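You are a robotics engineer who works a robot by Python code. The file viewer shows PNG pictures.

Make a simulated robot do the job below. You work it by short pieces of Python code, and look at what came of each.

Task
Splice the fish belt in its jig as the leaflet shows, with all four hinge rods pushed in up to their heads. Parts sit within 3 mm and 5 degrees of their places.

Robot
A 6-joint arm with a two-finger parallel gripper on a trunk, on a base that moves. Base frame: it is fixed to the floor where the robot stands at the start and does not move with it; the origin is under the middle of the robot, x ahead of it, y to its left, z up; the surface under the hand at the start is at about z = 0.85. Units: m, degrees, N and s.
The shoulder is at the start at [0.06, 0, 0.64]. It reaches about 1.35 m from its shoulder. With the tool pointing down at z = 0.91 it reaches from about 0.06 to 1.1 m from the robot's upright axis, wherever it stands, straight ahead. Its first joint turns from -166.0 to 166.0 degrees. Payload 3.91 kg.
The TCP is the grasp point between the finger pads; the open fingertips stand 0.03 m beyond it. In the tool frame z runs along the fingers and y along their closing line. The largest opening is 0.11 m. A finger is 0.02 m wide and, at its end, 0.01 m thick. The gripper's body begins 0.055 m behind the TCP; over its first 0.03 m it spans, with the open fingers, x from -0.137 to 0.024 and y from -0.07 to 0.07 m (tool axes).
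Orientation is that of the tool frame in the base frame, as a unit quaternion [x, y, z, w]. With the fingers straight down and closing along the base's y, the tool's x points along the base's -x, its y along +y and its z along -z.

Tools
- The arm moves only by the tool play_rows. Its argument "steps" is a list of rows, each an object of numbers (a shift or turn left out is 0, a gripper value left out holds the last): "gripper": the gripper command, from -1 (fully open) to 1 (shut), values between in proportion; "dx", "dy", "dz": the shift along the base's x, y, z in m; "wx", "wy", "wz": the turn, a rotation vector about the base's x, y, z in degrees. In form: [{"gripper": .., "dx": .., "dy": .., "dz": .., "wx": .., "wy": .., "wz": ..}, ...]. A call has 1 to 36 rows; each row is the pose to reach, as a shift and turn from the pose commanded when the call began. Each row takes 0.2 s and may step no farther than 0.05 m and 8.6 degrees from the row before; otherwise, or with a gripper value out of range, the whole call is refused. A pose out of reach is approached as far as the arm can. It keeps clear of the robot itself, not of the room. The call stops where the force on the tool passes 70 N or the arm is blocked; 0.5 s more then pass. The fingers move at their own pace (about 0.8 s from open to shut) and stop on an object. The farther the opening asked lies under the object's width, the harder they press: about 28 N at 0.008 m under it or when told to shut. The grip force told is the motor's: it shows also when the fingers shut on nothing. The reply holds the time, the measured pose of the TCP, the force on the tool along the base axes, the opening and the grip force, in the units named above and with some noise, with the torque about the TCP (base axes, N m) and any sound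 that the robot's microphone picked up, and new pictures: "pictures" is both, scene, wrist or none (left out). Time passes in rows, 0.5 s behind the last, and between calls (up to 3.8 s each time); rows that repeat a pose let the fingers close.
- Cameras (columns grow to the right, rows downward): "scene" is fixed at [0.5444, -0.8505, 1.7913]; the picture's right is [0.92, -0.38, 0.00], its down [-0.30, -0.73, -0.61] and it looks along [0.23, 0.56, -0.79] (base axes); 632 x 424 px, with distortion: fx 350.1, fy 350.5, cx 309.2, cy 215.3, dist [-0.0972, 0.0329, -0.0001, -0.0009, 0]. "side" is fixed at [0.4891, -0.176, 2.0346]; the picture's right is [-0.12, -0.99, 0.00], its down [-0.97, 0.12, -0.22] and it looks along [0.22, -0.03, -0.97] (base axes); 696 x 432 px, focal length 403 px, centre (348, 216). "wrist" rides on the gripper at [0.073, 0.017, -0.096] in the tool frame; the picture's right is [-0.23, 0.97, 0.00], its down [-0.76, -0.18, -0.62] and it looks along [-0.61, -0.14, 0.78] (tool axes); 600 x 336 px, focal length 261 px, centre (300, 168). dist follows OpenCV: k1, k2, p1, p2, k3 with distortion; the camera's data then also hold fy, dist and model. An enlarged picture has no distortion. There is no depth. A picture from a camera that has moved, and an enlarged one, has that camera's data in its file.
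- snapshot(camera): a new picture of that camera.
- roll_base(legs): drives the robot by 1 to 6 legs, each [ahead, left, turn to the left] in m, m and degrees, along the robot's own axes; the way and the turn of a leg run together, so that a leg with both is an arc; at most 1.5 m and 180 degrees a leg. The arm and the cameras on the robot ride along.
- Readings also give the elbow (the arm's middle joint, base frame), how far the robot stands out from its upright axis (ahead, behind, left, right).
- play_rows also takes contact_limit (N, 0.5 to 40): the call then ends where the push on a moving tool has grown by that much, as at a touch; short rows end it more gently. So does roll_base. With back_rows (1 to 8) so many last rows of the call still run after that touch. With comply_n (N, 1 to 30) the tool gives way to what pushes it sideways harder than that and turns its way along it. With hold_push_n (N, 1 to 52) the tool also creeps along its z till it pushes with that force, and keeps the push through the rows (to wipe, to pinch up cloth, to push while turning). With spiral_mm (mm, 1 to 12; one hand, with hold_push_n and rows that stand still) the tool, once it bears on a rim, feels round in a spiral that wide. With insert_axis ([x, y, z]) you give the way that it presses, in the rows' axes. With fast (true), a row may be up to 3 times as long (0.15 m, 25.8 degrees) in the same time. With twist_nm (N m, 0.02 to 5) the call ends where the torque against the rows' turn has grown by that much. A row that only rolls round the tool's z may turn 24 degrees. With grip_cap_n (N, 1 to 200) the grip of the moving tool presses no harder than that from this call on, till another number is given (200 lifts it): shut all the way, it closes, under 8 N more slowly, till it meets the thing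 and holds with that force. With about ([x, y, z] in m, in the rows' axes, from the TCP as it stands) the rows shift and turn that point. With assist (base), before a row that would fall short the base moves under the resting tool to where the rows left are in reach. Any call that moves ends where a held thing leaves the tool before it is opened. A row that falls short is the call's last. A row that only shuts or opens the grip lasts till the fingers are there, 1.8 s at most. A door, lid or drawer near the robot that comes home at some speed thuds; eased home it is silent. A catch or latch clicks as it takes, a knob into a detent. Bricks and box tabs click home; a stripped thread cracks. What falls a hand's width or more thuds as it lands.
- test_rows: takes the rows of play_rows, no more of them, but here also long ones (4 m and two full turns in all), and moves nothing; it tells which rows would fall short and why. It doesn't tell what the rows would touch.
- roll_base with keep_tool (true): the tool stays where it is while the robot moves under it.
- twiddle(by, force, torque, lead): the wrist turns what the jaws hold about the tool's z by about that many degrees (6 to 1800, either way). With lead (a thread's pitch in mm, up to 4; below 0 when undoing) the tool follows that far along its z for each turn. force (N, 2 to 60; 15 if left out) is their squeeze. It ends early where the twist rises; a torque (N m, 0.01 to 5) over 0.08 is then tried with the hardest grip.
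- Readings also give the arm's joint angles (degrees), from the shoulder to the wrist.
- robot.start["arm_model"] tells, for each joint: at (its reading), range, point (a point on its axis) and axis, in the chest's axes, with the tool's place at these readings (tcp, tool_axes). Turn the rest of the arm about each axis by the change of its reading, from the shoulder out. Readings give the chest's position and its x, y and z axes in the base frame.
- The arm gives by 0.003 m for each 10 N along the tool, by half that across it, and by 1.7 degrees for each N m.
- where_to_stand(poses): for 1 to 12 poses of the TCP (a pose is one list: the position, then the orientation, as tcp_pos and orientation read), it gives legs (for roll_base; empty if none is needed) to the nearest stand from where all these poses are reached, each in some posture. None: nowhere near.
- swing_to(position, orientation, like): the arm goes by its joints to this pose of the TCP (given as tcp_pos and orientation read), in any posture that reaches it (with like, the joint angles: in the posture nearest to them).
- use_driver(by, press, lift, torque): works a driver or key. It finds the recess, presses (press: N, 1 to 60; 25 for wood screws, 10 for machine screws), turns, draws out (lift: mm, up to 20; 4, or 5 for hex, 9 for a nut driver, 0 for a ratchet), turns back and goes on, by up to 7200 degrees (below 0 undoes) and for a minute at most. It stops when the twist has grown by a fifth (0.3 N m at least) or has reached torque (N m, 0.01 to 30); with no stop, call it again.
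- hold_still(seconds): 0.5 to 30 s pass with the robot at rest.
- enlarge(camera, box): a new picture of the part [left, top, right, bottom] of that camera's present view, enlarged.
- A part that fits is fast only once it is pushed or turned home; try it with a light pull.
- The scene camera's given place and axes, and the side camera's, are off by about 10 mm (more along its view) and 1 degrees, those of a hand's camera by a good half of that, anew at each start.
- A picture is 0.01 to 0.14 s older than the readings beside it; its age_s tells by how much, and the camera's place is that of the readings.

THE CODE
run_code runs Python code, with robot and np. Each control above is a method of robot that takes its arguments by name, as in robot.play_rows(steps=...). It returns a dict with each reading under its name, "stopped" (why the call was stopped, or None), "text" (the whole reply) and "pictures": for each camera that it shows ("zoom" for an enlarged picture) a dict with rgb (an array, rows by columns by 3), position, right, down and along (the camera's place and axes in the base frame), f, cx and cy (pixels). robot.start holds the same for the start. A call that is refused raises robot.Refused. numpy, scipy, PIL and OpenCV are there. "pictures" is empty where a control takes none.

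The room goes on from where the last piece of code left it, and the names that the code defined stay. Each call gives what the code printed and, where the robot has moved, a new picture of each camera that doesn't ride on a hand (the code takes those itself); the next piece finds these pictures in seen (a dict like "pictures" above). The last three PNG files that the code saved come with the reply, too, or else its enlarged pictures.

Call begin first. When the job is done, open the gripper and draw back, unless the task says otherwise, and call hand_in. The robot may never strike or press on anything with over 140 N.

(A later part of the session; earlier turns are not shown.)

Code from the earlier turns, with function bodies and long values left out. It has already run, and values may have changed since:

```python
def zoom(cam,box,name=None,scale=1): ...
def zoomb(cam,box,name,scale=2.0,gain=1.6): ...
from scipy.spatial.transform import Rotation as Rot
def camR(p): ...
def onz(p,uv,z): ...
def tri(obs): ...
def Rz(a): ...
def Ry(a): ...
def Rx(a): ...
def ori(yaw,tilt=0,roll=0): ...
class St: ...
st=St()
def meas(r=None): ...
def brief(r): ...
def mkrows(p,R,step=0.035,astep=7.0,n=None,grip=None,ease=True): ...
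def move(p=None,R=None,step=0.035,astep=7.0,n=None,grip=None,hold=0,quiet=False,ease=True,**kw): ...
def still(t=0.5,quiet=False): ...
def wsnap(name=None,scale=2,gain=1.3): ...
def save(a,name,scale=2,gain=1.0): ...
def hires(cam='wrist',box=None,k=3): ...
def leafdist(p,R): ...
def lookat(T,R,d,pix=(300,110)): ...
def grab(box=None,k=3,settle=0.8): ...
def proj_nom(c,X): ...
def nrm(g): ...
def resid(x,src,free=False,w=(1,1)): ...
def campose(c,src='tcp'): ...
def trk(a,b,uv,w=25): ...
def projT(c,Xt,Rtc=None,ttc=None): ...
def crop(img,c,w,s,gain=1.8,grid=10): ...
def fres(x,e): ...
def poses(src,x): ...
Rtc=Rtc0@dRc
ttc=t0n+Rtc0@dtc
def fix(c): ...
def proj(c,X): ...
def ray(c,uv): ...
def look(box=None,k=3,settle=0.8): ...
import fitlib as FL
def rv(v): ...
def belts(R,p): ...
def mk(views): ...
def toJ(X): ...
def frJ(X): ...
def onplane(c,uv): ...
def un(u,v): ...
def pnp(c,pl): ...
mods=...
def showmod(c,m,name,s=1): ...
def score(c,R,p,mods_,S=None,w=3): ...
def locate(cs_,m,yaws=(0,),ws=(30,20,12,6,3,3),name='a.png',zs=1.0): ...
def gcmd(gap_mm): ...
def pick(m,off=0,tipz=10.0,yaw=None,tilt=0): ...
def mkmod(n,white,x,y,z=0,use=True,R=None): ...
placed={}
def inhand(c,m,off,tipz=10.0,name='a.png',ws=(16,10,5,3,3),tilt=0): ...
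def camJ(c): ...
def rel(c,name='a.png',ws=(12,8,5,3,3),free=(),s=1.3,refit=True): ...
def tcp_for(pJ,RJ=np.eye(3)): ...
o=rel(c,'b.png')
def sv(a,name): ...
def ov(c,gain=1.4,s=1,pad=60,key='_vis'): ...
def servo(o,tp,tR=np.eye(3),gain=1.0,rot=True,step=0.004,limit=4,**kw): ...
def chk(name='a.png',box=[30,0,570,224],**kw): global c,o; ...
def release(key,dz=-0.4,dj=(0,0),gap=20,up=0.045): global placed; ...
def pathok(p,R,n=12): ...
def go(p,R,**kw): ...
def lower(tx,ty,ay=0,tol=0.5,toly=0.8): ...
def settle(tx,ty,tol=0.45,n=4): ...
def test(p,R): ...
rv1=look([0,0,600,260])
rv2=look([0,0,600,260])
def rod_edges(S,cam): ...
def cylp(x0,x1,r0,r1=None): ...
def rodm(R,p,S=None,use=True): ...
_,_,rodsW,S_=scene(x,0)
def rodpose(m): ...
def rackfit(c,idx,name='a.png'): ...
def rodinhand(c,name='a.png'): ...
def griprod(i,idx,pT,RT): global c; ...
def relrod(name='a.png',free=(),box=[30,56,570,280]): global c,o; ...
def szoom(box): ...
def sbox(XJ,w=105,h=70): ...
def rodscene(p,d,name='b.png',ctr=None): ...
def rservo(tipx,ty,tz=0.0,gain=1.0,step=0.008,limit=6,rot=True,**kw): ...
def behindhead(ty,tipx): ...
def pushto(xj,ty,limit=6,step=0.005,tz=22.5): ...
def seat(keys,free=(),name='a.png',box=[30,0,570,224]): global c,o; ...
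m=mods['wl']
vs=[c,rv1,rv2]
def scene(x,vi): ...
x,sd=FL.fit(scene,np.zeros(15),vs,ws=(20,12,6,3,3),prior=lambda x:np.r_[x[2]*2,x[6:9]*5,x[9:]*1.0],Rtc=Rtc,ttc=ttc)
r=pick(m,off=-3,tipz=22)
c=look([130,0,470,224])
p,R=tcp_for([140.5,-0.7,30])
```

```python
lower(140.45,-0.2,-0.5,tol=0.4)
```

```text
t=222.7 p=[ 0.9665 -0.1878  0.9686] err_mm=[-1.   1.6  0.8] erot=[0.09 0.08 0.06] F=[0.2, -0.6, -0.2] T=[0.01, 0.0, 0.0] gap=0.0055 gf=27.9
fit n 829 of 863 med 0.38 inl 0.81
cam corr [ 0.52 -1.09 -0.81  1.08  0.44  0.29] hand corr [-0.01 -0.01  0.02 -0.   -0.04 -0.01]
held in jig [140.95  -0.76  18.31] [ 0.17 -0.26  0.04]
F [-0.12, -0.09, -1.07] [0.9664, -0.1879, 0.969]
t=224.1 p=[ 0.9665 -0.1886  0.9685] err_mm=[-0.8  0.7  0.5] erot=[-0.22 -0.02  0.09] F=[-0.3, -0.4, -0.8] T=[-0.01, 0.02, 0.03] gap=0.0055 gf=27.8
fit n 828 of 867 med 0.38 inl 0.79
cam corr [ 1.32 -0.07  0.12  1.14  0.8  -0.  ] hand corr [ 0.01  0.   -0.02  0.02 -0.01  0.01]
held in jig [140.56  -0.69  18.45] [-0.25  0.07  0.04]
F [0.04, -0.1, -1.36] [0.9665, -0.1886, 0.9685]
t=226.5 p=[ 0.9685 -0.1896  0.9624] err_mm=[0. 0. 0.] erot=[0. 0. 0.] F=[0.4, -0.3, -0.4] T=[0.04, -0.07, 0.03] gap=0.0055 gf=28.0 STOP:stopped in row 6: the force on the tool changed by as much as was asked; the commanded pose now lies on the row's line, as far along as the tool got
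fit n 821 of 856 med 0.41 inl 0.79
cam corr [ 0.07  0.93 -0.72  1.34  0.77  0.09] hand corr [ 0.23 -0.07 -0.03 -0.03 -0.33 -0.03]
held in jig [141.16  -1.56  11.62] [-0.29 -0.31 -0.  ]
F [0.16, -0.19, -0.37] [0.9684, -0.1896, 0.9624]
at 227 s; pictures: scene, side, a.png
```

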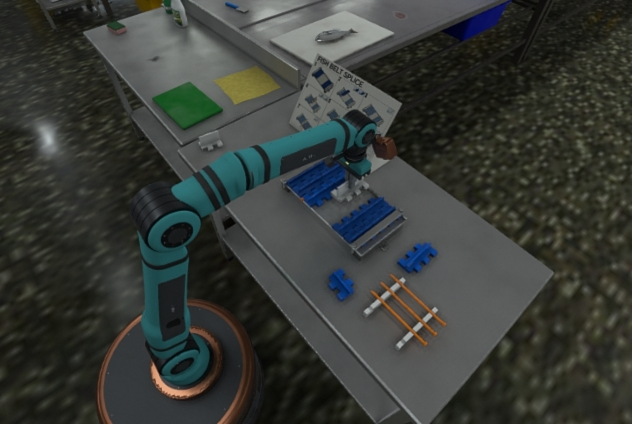

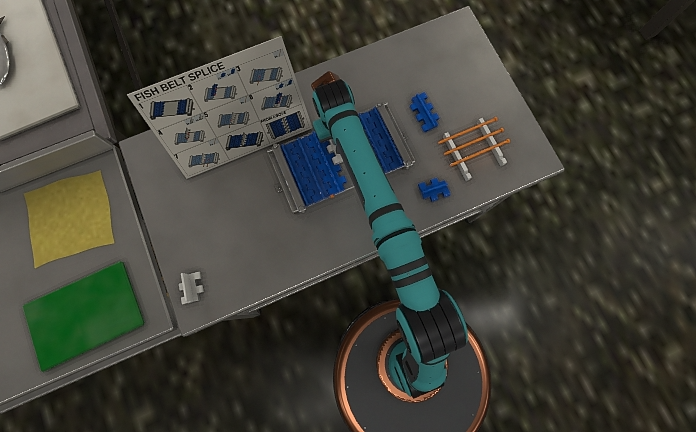

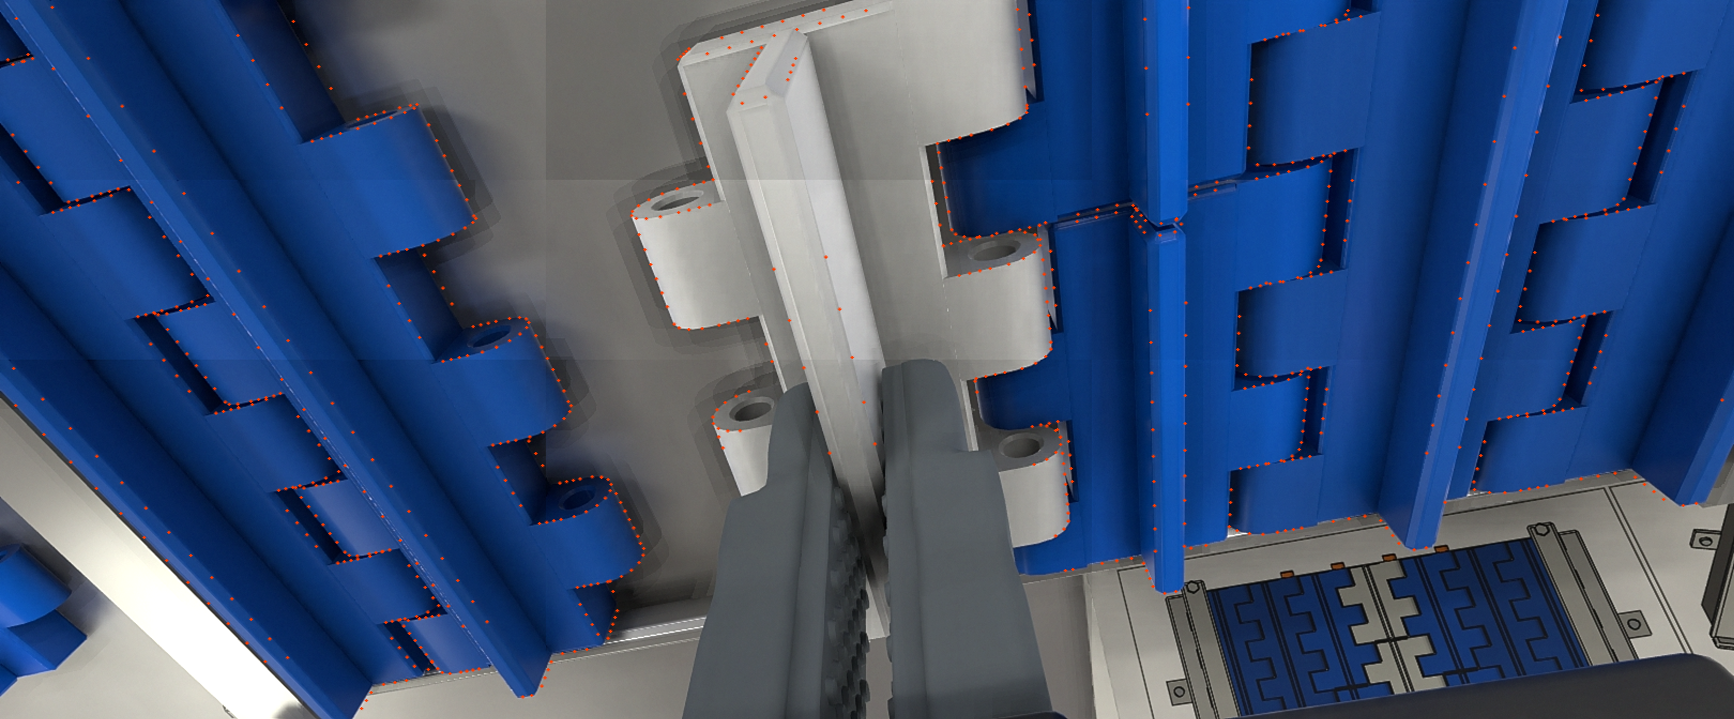

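```python
servo(o,[140.1,-0.8,12.3],gain=0.9,step=0.002); chk(None)
if o['p'][0]<140.6:
    servo(o,[140.1,-0.6,4],rot=False,gain=0.6,step=0.002); chk()
```

```text
t=228.0 p=[ 0.9654 -0.1888  0.9616] err_mm=[-2.3  0.6 -1.5] erot=[ 0.09  0.28 -0.  ] F=[0.1, -0.3, -2.5] T=[0.02, 0.02, -0.02] gap=0.0055 gf=28.0
fit n 809 of 843 med 0.44 inl 0.79
cam corr [ 0.95 -0.19  0.58  0.41  0.34  0.25] hand corr [-0.15  0.18  0.24  0.1   0.28 -0.02]
held in jig [139.76  -0.34  12.08] [ 0.11  0.43 -0.02]
F [0.18, 0.17, -1.12] [0.9655, -0.1887, 0.9616]
t=230.6 p=[ 0.9674 -0.1894  0.9539] err_mm=[-0.5  0.1 -1.1] erot=[ 0.09  0.28 -0.  ] F=[-0.9, 0.3, -1.1] T=[0.01, 0.02, -0.01] gap=0.0055 gf=28.1
fit n 797 of 834 med 0.45 inl 0.78
cam corr [ 0.2   0.03 -0.47 -0.04  0.5   0.17] hand corr [ 0.01 -0.07 -0.06 -0.08  0.    0.02]
held in jig [139.74  -1.05   3.93] [ 0.    0.45 -0.  ]
F [0.1, -0.03, -1.12] [0.9673, -0.1893, 0.9539]
at 231 s; pictures: scene, side, a.png
```

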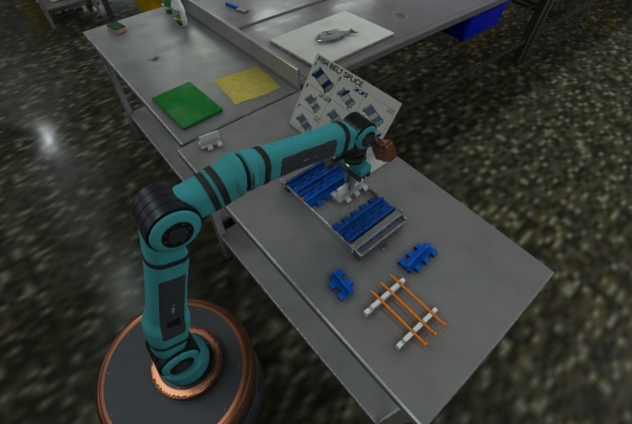

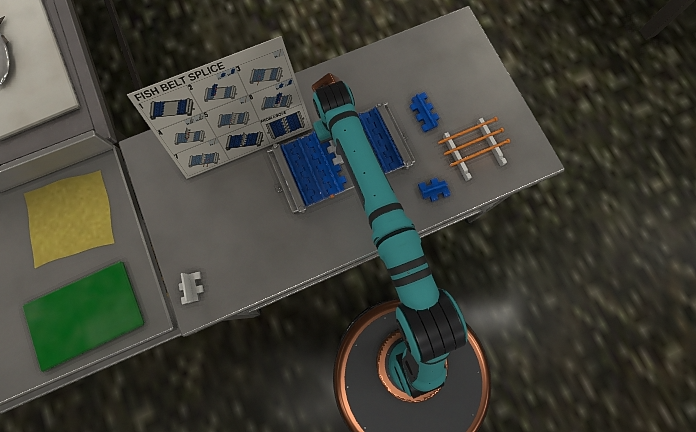

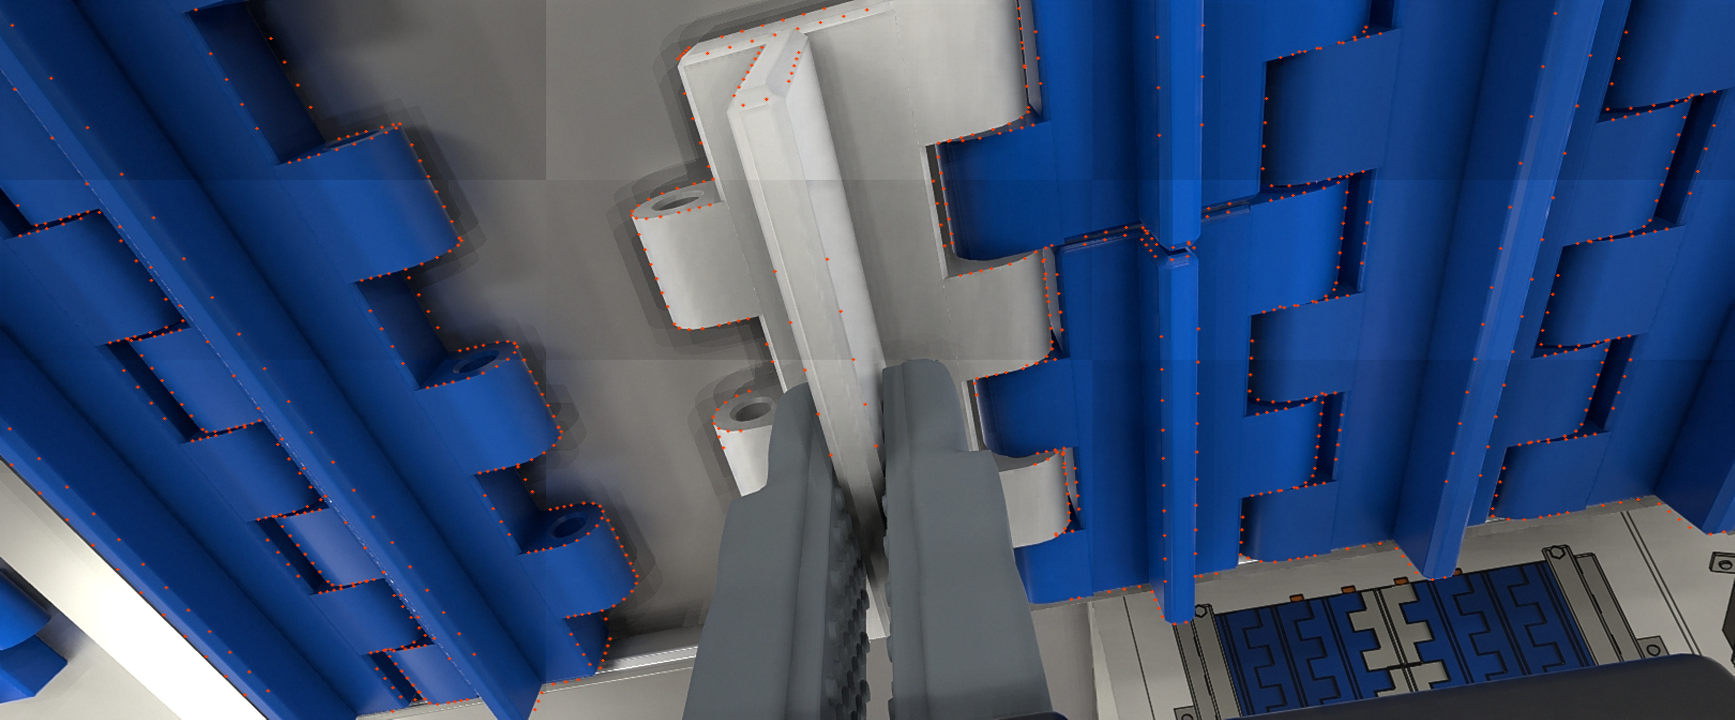

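```python
ok=settle(140.1,0.0,tol=0.35,n=5); print(ok)
if ok:
    release('wl',dz=-0.3,up=0.065); chk(free=['r1s','r1l','wl'])
```

```text
t=232.6 p=[ 0.9654 -0.1888  0.9515] err_mm=[-2.3 -0.1  0.1] erot=[-0.05  0.13 -0.  ] F=[0.4, -0.1, 0.1] T=[-0.04, 0.03, 0.01] gap=0.0055 gf=27.9
fit n 770 of 822 med 0.47 inl 0.84
cam corr [ 1.02 -0.   -0.16  2.28  2.4   0.61] hand corr [ 0.1  -0.09 -0.18 -0.06 -0.12  0.01]
held in jig [139.85   0.15   1.  ] [0.06 0.09 0.07]
F [-0.45, 0.08, 0.15] [0.9655, -0.1887, 0.9515]
True
t=234.3 p=[ 0.9661 -0.189   0.9504] err_mm=[-1.6 -0.3 -0.7] erot=[ 0.42  0.08 -0.  ] F=[-0.2, 0.9, 0.2] T=[-0.02, 0.04, 0.01] gap=0.0194 gf=0.0 mF=[-0.21, -0.1, -0.56]
fit n 1018 of 1036 med 0.32 inl 0.91
cam corr [ 0.67 -0.97  0.26  0.05  0.39  0.03] hand corr [-0. -0. -0.  0.  0. -0.]
r1s [160.61  49.73   0.14] [0.   0.   0.12]
r1l [60.81 49.98 -0.31] [0.   0.   0.15]
wl [140.03   0.06   0.33] [ 0.    0.   -0.02]
F [-0.01, 0.38, -0.19] [0.9471, -0.1927, 1.0243]
at 238 s; pictures: scene, side, a.png
```

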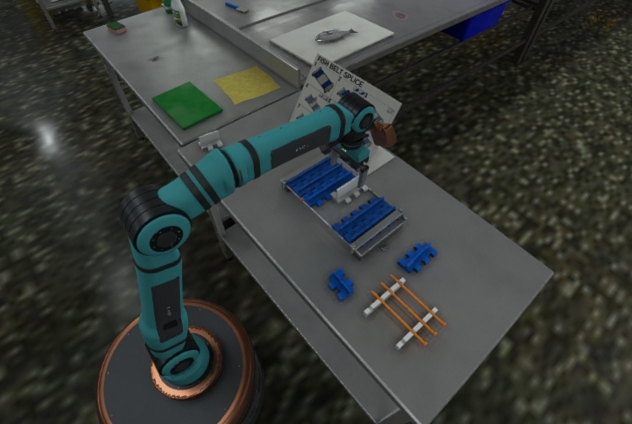

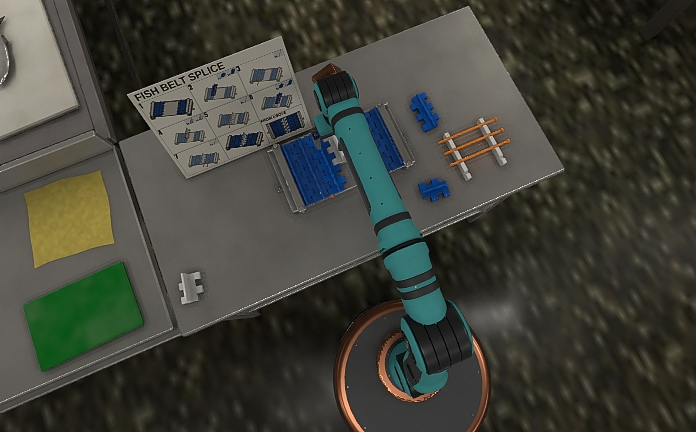

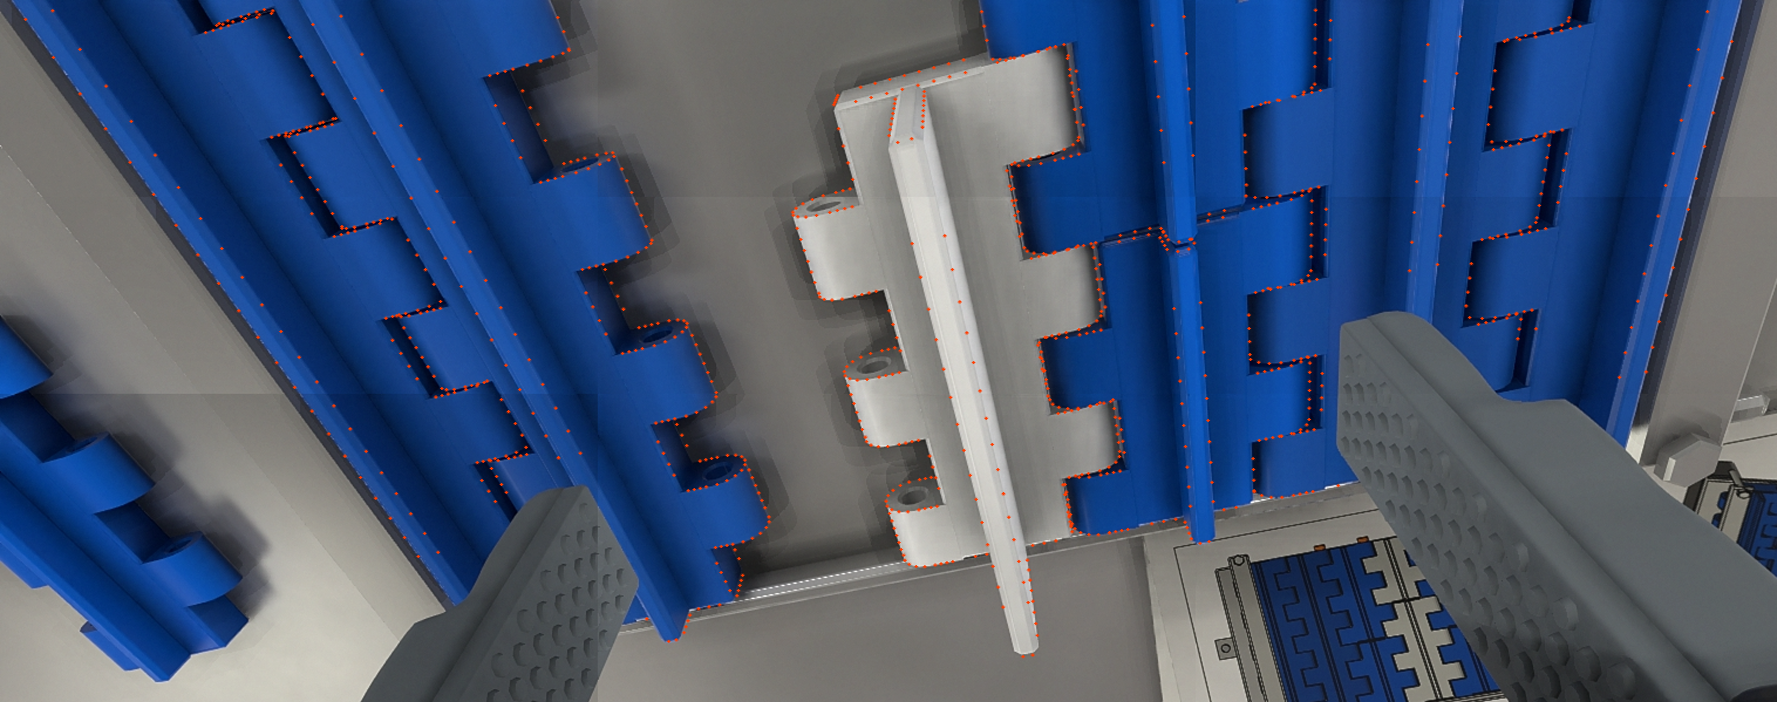

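```python
m=mods['ws']
go(frJ([60,0,160]),st.R,quiet=True)
p=m['c']+[0,0,0.16]-Rz(m['yaw'])@[0.02,0,0]
go(p,ori(m['yaw'],0),grip=-1)
c=look([130,0,570,224]); locate([c],m,yaws=(-8,0,8),zs=2); print(st.last['joint angles'])
```

```text
t=243.5 p=[0.5777 0.2631 1.0163] err_mm=[-1.3  0.9 -1.7] erot=[0.1  0.23 0.18] F=[-0.2, 0.1, -0.7] T=[0.02, -0.01, 0.01] gap=0.11 gf=0.1
-8 [ 0.6705  8.0741 -0.0635  1.3711] 0.37
0 [1.4137 1.1601 0.1257 0.6402] 0.2
8 [ 1.4954  2.536  -0.0977  8.7276] 0.11
located [0.5995 0.2724 0.8579] 7.4901417367164465
[-63.3, 10.8, 0.0, 82.8, 0.3, 86.3, 57.4]
at 244 s; pictures: scene, side, a.png
```

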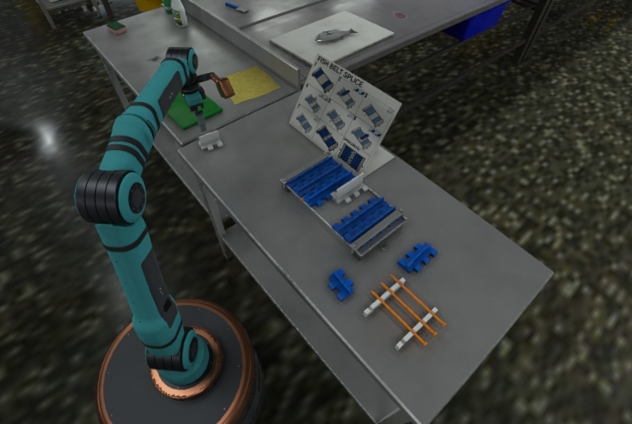

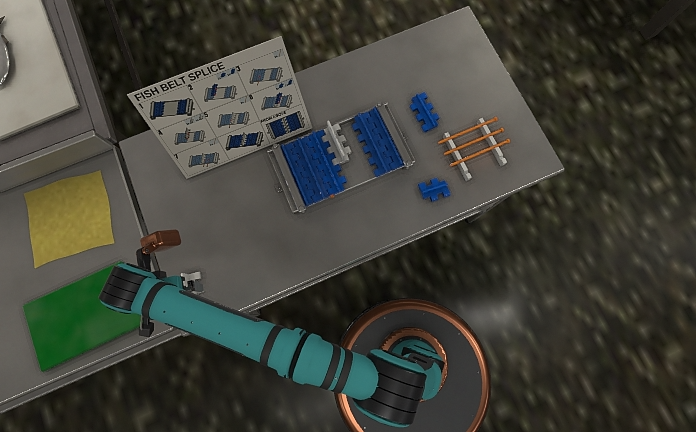

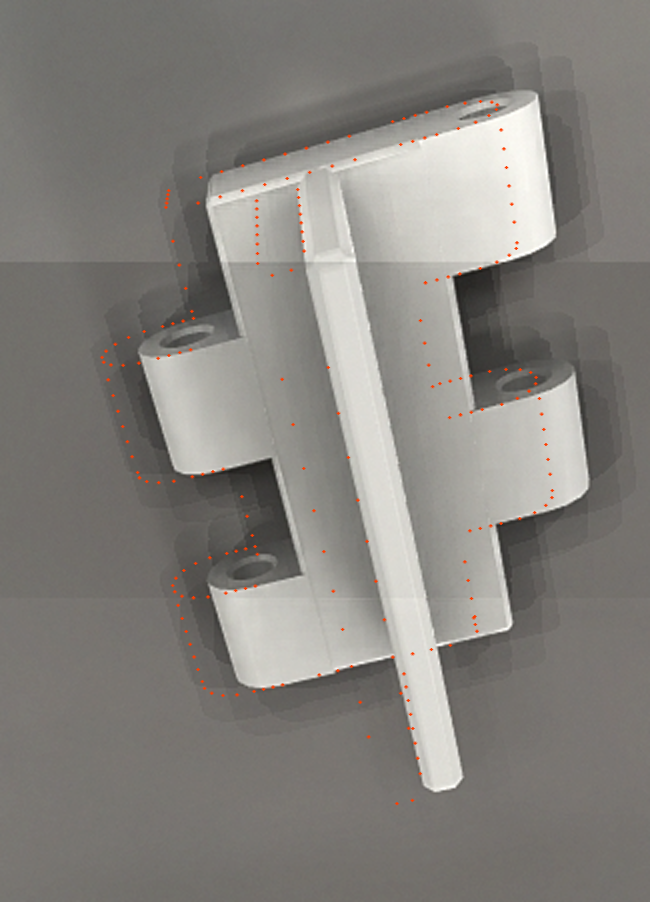

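```python
m['c']=m['c']+Rz(m['yaw'])@[0,0.0057,0]
locate([c],m,yaws=(0,),ws=(10,6,3,3),zs=2)
```

```text
0 [ 0.0858  0.331  -0.2956  0.1853] 0.87
located [0.5989 0.2784 0.8576] 7.6754235391523675
at 244 s; pictures: a.png
```

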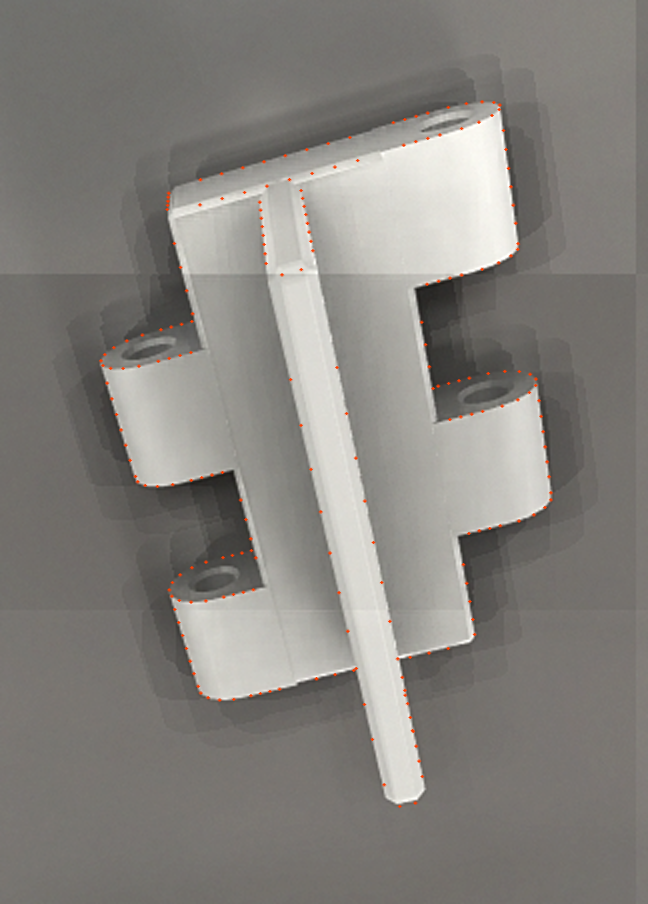

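```python
r=pick(m,off=2,tipz=22)
assert not r['stopped']
move(st.p+[0,0,0.03],step=0.01)
c=look([130,0,470,224]); inhand(c,m,2,tipz=22)
go(st.p+[0,0,0.11],st.R,quiet=True)
p,R=tcp_for([34,-0.7,90]); go(p,R)
p,R=tcp_for([35.5,-0.7,26]); go(p,R,step=0.012,contact_limit=5)
chk('b.png',free=['r1l','wl'])
```

```text
t=245.5 p=[0.5998 0.2791 0.9749] err_mm=[-1.1  0.4  0.3] erot=[0.56 0.27 0.01] F=[0.4, -0.1, 0.5] T=[0.0, 0.01, -0.01] gap=0.0257 gf=0.0
t=248.6 p=[0.6008 0.2791 0.9079] err_mm=[-0.1  0.4 -1.7] erot=[0.56 0.27 0.01] F=[-0.4, -0.3, -0.7] T=[-0.01, 0.06, 0.01] gap=0.0257 gf=0.0
t=249.8 p=[0.6013 0.2791 0.9076] err_mm=[ 0.4  0.4 -2. ] erot=[ 0.44  0.26 -0.11] F=[-0.7, 0.5, 1.2] T=[-0.04, -0.02, 0.03] gap=0.0055 gf=27.8 mF=[0.03, -0.08, 0.26]
t=251.3 p=[0.5975 0.2795 0.9391] err_mm=[-3.4  0.8 -0.5] erot=[0.43 0.37 0.01] F=[0.4, 1.3, -1.1] T=[-0.01, -0.01, -0.02] gap=0.0054 gf=27.9
fit n 128 of 141 med 0.39 inl 0.98
inhand [ 1.4531  0.0299  1.7092 -0.4611  0.1195 -0.2018] [0.0655 0.0534 0.1582 0.1159 0.2048 0.0782]
t=258.2 p=[ 0.868  -0.2173  1.0376] err_mm=[-1.3  0.8  0.2] erot=[ 0.53  0.25 -0.08] F=[0.5, 0.1, -0.8] T=[-0.02, -0.03, -0.03] gap=0.0054 gf=27.7
t=261.3 p=[ 0.869  -0.2169  0.9727] err_mm=[-1.7  0.7 -0.7] erot=[ 0.53  0.25 -0.08] F=[0.2, 0.1, -1.6] T=[-0.01, 0.0, -0.01] gap=0.0054 gf=28.2
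fit n 952 of 992 med 0.38 inl 0.87
cam corr [ 1.29  0.08 -0.32  0.36  1.32  0.46] hand corr [-0.03  0.08  0.15  0.1   0.16  0.02]
r1l [60.58 49.94  0.27] [ 0.    0.   -0.04]
wl [139.07   0.59   0.31] [0.  0.  0.5]
held in jig [34.69  1.24 24.66] [ 0.69  0.42 -0.03]
F [0.3, 0.11, -0.75] [0.8689, -0.2169, 0.9727]
at 262 s; pictures: scene, side, a.png, b.png
```

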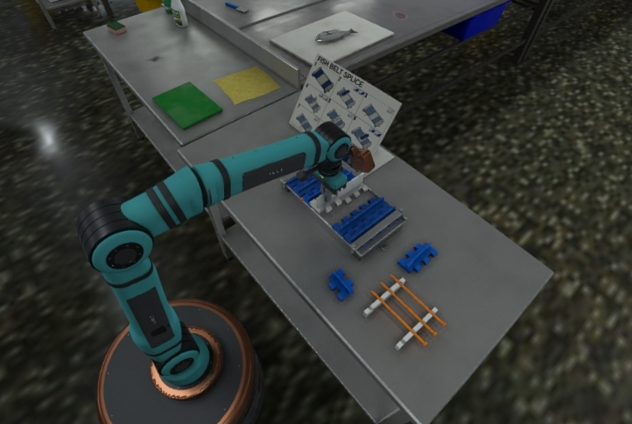

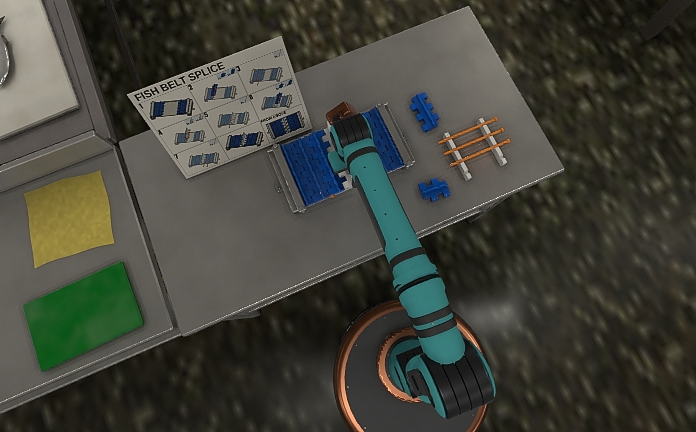

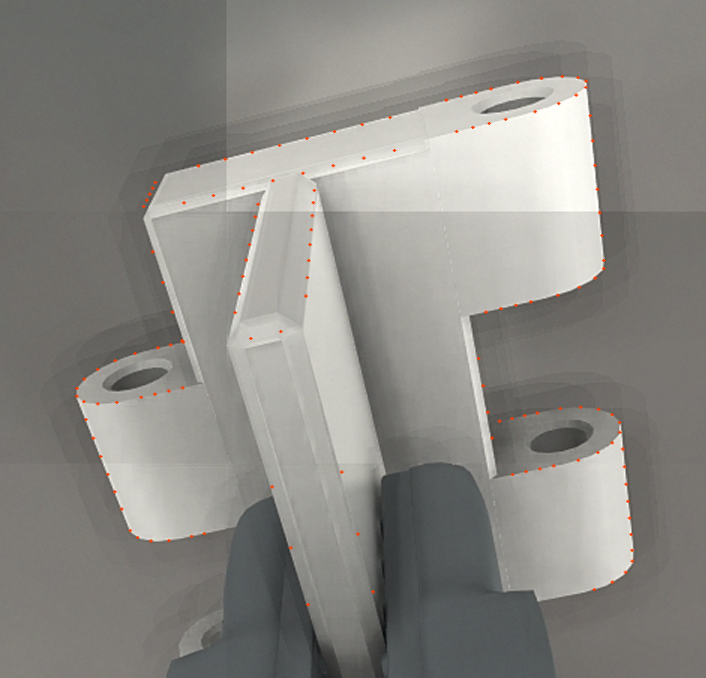

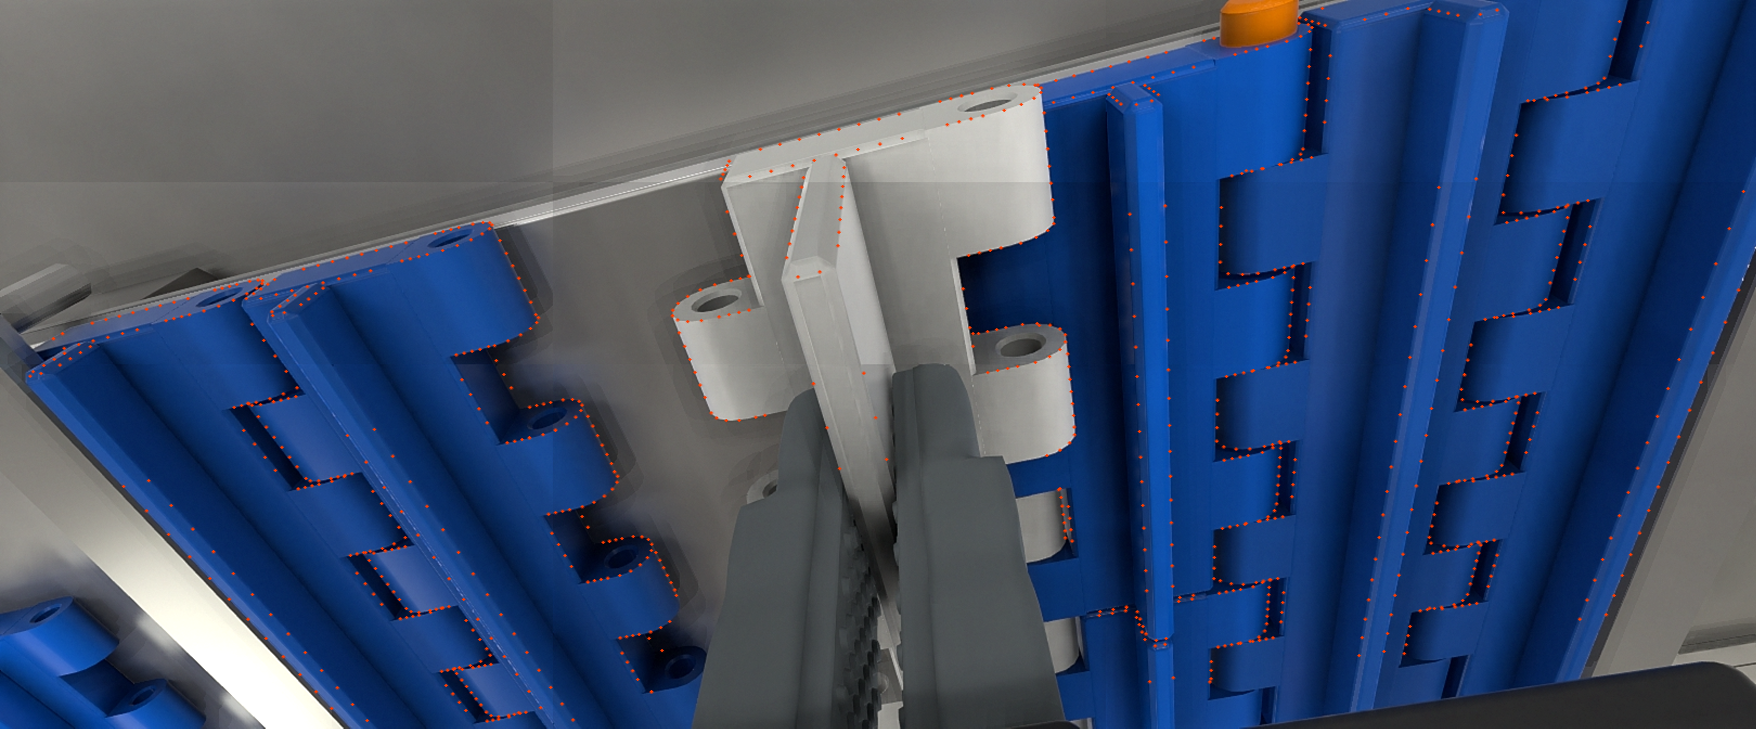

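```python
placed['wl'].update(p=np.array([140.03,0.06,0.]),R=np.eye(3))
servo(o,[39.5,-0.6,21]); chk(None)
lower(40.35,-0.1,-0.5,tol=0.35)
```

```text
t=263.4 p=[ 0.8747 -0.2169  0.9696] err_mm=[-0.6  0.6 -0.1] erot=[ 0.37  0.05 -0.22] F=[-0.5, -0.9, -1.3] T=[0.0, 0.0, -0.01] gap=0.0054 gf=28.0
fit n 957 of 992 med 0.42 inl 0.86
cam corr [ 0.18  0.3  -1.15  0.64  1.75  1.32] hand corr [ 0.06 -0.   -0.06 -0.01 -0.11 -0.02]
held in jig [39.64 -0.86 20.88] [-0.11 -0.26 -0.04]
F [0.04, -0.12, -0.91] [0.8746, -0.2169, 0.9695]
t=264.9 p=[ 0.8751 -0.2172  0.9661] err_mm=[-1.1 -0.1 -1.3] erot=[ 0.34 -0.23 -0.26] F=[0.1, -0.9, 0.3] T=[-0.01, 0.0, 0.02] gap=0.0054 gf=27.5
fit n 956 of 991 med 0.41 inl 0.86
cam corr [ 0.27  0.37 -0.22  0.75  1.39  1.02] hand corr [ 0.   -0.   -0.01 -0.    0.01 -0.  ]
held in jig [40.81 -0.72 18.27] [-0.12 -0.27 -0.04]
F [0.03, 0.3, -0.84] [0.875, -0.2172, 0.9661]
t=266.1 p=[ 0.875  -0.2171  0.9665] err_mm=[-1.   0.1 -1.1] erot=[ 0.59  0.06 -0.18] F=[0.0, 0.2, -0.6] T=[-0.02, 0.01, 0.01] gap=0.0054 gf=28.1
fit n 947 of 982 med 0.39 inl 0.86
cam corr [ 0.79  0.87 -0.26  0.08  1.77  0.1 ] hand corr [-0.    0.01  0.    0.02  0.01  0.01]
held in jig [40.33 -0.5  18.79] [ 0.21  0.21 -0.03]
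F [0.24, -0.1, -0.66] [0.8749, -0.2172, 0.9666]
t=268.6 p=[ 0.8741 -0.2168  0.9531] err_mm=[-1.9  0.4  0.3] erot=[ 0.57  0.18 -0.18] F=[-0.5, 0.2, -1.3] T=[0.03, 0.01, 0.05] gap=0.0054 gf=28.2
fit n 829 of 879 med 0.45 inl 0.81
cam corr [ 0.91  0.46 -0.24  0.24  1.86  0.68] hand corr [ 0.04 -0.08 -0.1  -0.04  0.   -0.02]
held in jig [39.41 -0.78  4.94] [ 0.2   0.27 -0.03]
F [0.02, -0.09, -0.59] [0.8741, -0.2169, 0.9531]
at 269 s; pictures: scene, side, a.png
```

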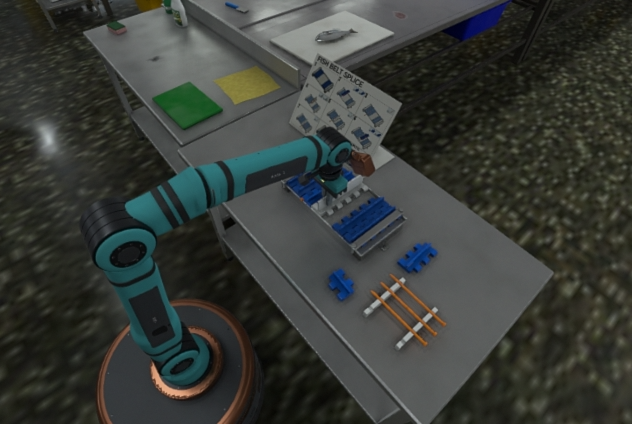

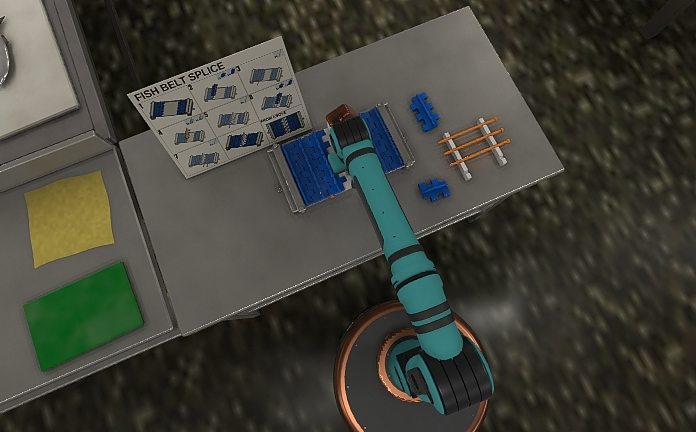

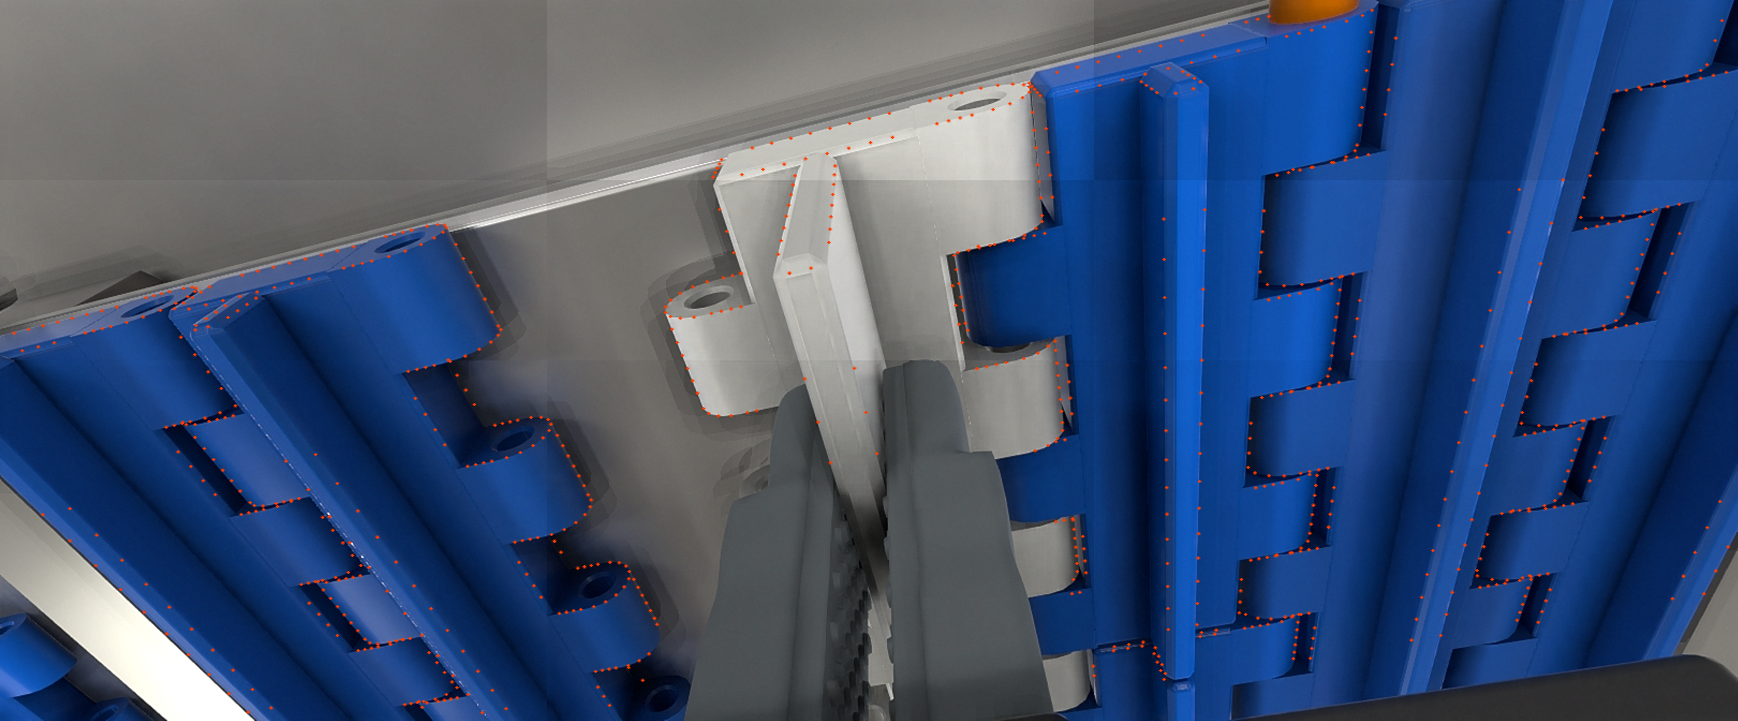

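```python
ok=settle(40.0,0.0,tol=0.35,n=5); print(ok)
if ok:
    release('ws',dz=-0.3,up=0.065); chk(free=['r1s','r1l','wl','ws'])
```

```text
t=270.8 p=[ 0.8747 -0.2165  0.9487] err_mm=[-1.4 -0.   0.5] erot=[ 0.23  0.12 -0.09] F=[0.9, -1.2, 2.6] T=[-0.09, 0.14, 0.04] gap=0.0054 gf=27.8
fit n 778 of 857 med 0.41 inl 0.84
cam corr [-0.2  -0.42 -0.22  1.23  1.49  1.23] hand corr [ 0.01 -0.02 -0.05  0.    0.01  0.02]
held in jig [40.32  0.08  0.49] [-0.26  0.41  0.15]
F [0.39, -0.92, 2.67] [0.8758, -0.2146, 0.9482]
True
t=272.6 p=[ 0.8742 -0.2154  0.947 ] err_mm=[-1.9  1.1 -0.9] erot=[ 0.54  0.4  -0.09] F=[-1.4, -0.6, -0.4] T=[-0.03, 0.04, 0.0] gap=0.0203 gf=0.1 mF=[0.01, 0.04, 0.26]
fit n 1390 of 1432 med 0.3 inl 0.91
cam corr [ 0.53 -0.71 -0.12  0.05  0.87 -0.38] hand corr [ 0. -0. -0.  0. -0. -0.]
r1s [160.51  49.74   0.13] [0. 0. 0.]
r1l [60.1  49.87  0.04] [ 0.    0.   -0.31]
wl [140.36   0.03   0.09] [ 0.    0.   -0.05]
ws [40.48  0.04  0.28] [0.   0.   0.13]
F [-0.06, 0.04, -0.25] [0.8542, -0.2195, 1.0203]
at 276 s; pictures: scene, side, a.png
```

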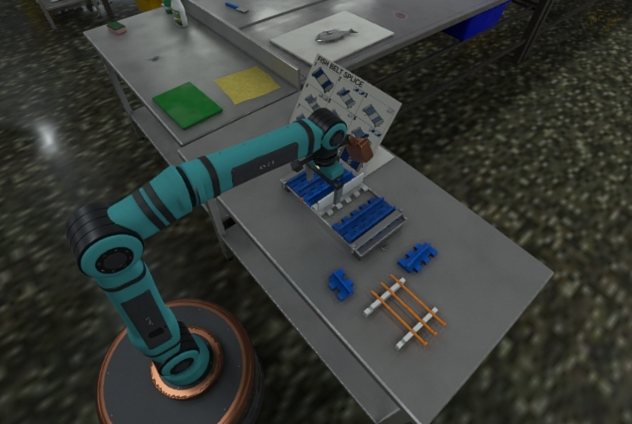

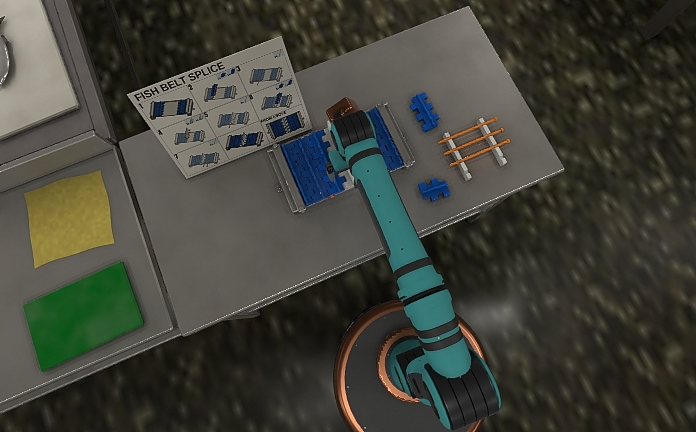

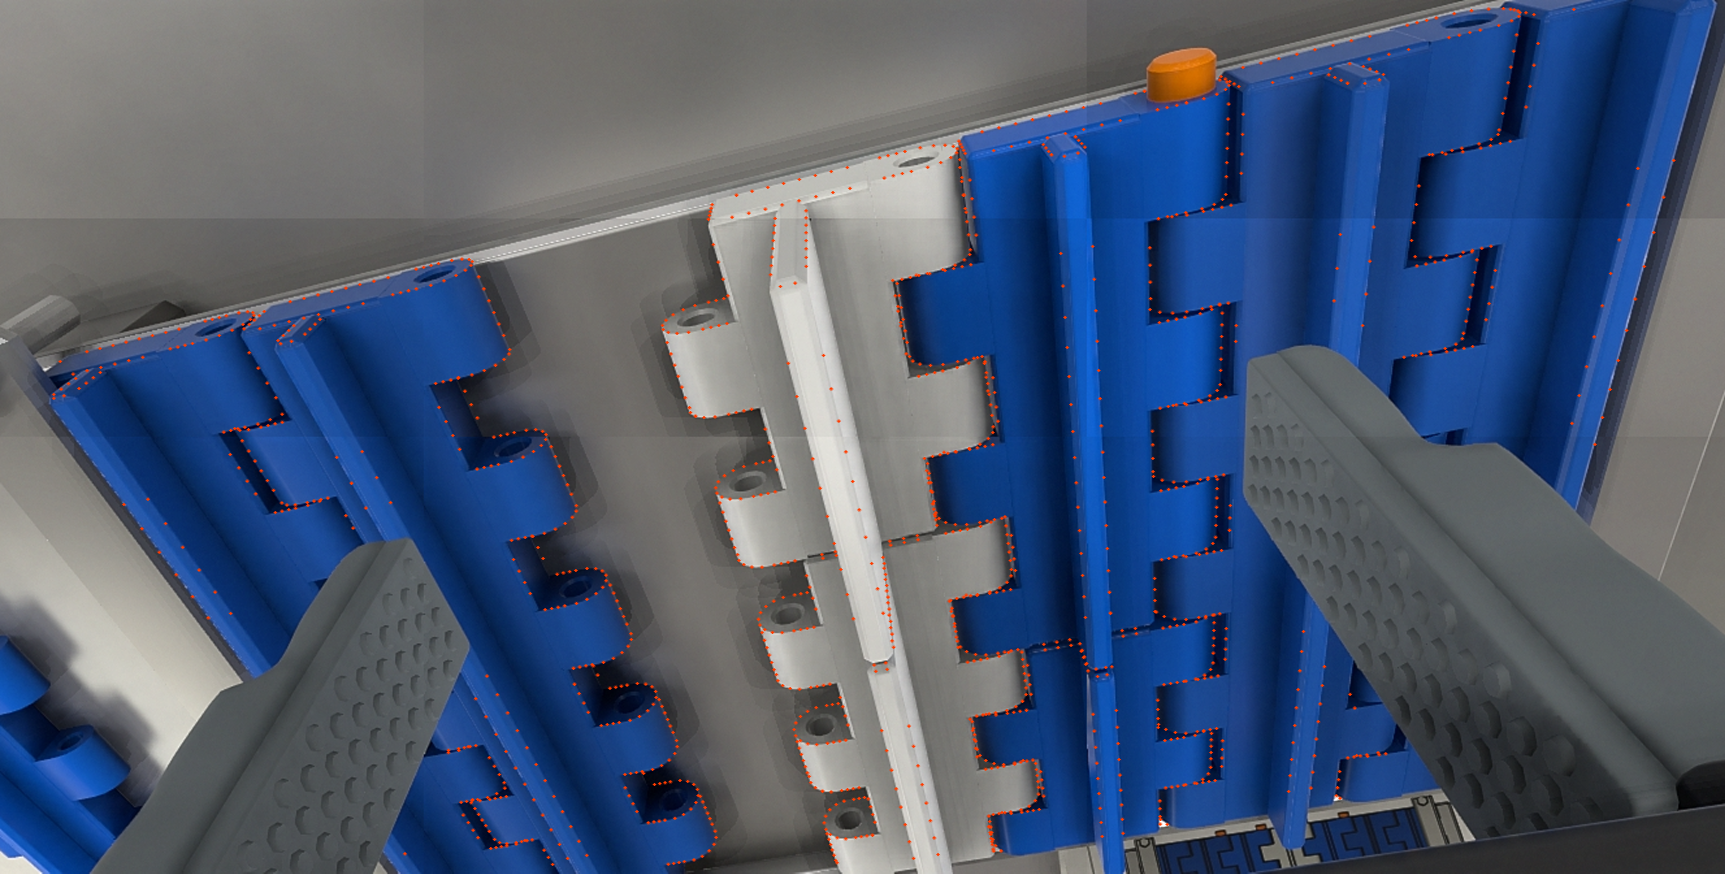

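```python
def fetchrod(i,idx):
    global c
    p,R=rodpose(rodsW[i]); print(test(p,R))
    go(np.r_[st.p[:2],max(st.p[2],1.04)],st.R,quiet=True)
    go(p+[0,0,0.12],R,grip=gcmd(24),quiet=True)
    move(p+[0,0,0.06],R,quiet=True)
    r=move(p+[0,0,0.025],R,step=0.015,contact_limit=6); assert not r['stopped']
    c=look([30,0,570,224]); pT,RT=rackfit(c,idx,None); print((pT-p)*1000,Rot.from_matrix(RT@R.T).as_rotvec(degrees=True))
    assert np.abs((pT-p)*1000-[0,0,25]).max()<4
    griprod(i,idx,pT,RT)
fetchrod(2,[0,1,2])
```

```text
every row is in reach
t=284.4 p=[ 0.9115 -0.6575  0.9164] err_mm=[-1.6 -0.3 -2. ] erot=[0.03 0.46 0.04] F=[0.5, 0.2, -0.5] T=[-0.02, 0.02, 0.02] gap=0.0238 gf=0.0
fit n 274 of 286 med 0.26 inl 0.97
corr [ 0.    1.38  1.06 -1.11 -0.91  0.38]
[-1.735   1.547  24.2432] [-0.0991  0.3865  0.0468]
t=286.8 p=[ 0.9134 -0.6567  0.894 ] err_mm=[-1.5  2.  -0.2] erot=[-0.25  0.42  0.01] F=[-0.3, 0.9, 0.4] T=[0.01, -0.02, -0.01] gap=0.0238 gf=0.0
t=288.0 p=[ 0.9124 -0.6572  0.8934] err_mm=[-2.5  1.5 -0.8] erot=[0.26 0.31 0.05] F=[-0.4, -1.4, 1.2] T=[-0.01, -0.02, -0.04] gap=0.0058 gf=28.3 mF=[-0.36, 0.09, 0.98]
fit n 195 of 236 med 0.37 inl 0.88
corr [ 0.84 -0.06 -0.01 -0.53 -2.89  0.2 ]
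[ 0.025  -0.1057 -0.1589] [ 0.2371 -0.3161  0.0484]
t=290.6 p=[ 0.9115 -0.6569  0.9058] err_mm=[-3.4  1.8 -0.4] erot=[0.27 0.28 0.2 ] F=[-0.5, -0.9, 0.4] T=[0.04, 0.04, -0.02] gap=0.0058 gf=28.3
t=292.0 p=[ 0.9127 -0.6578  0.9547] err_mm=[-2.2  0.9 -1.5] erot=[0.27 0.28 0.2 ] F=[-0.1, -0.4, 0.1] T=[-0.03, 0.0, -0.03] gap=0.0058 gf=27.9
fit n 46 of 60 med 0.41 inl 0.8
rod corr [-0.6   0.1   0.11 -0.09  0.01] tip in tool [-117.67   -0.11   76.22] grip [ 0.41  0.21 20.62]
at 293 s; pictures: scene, side, a.png, b.png
```

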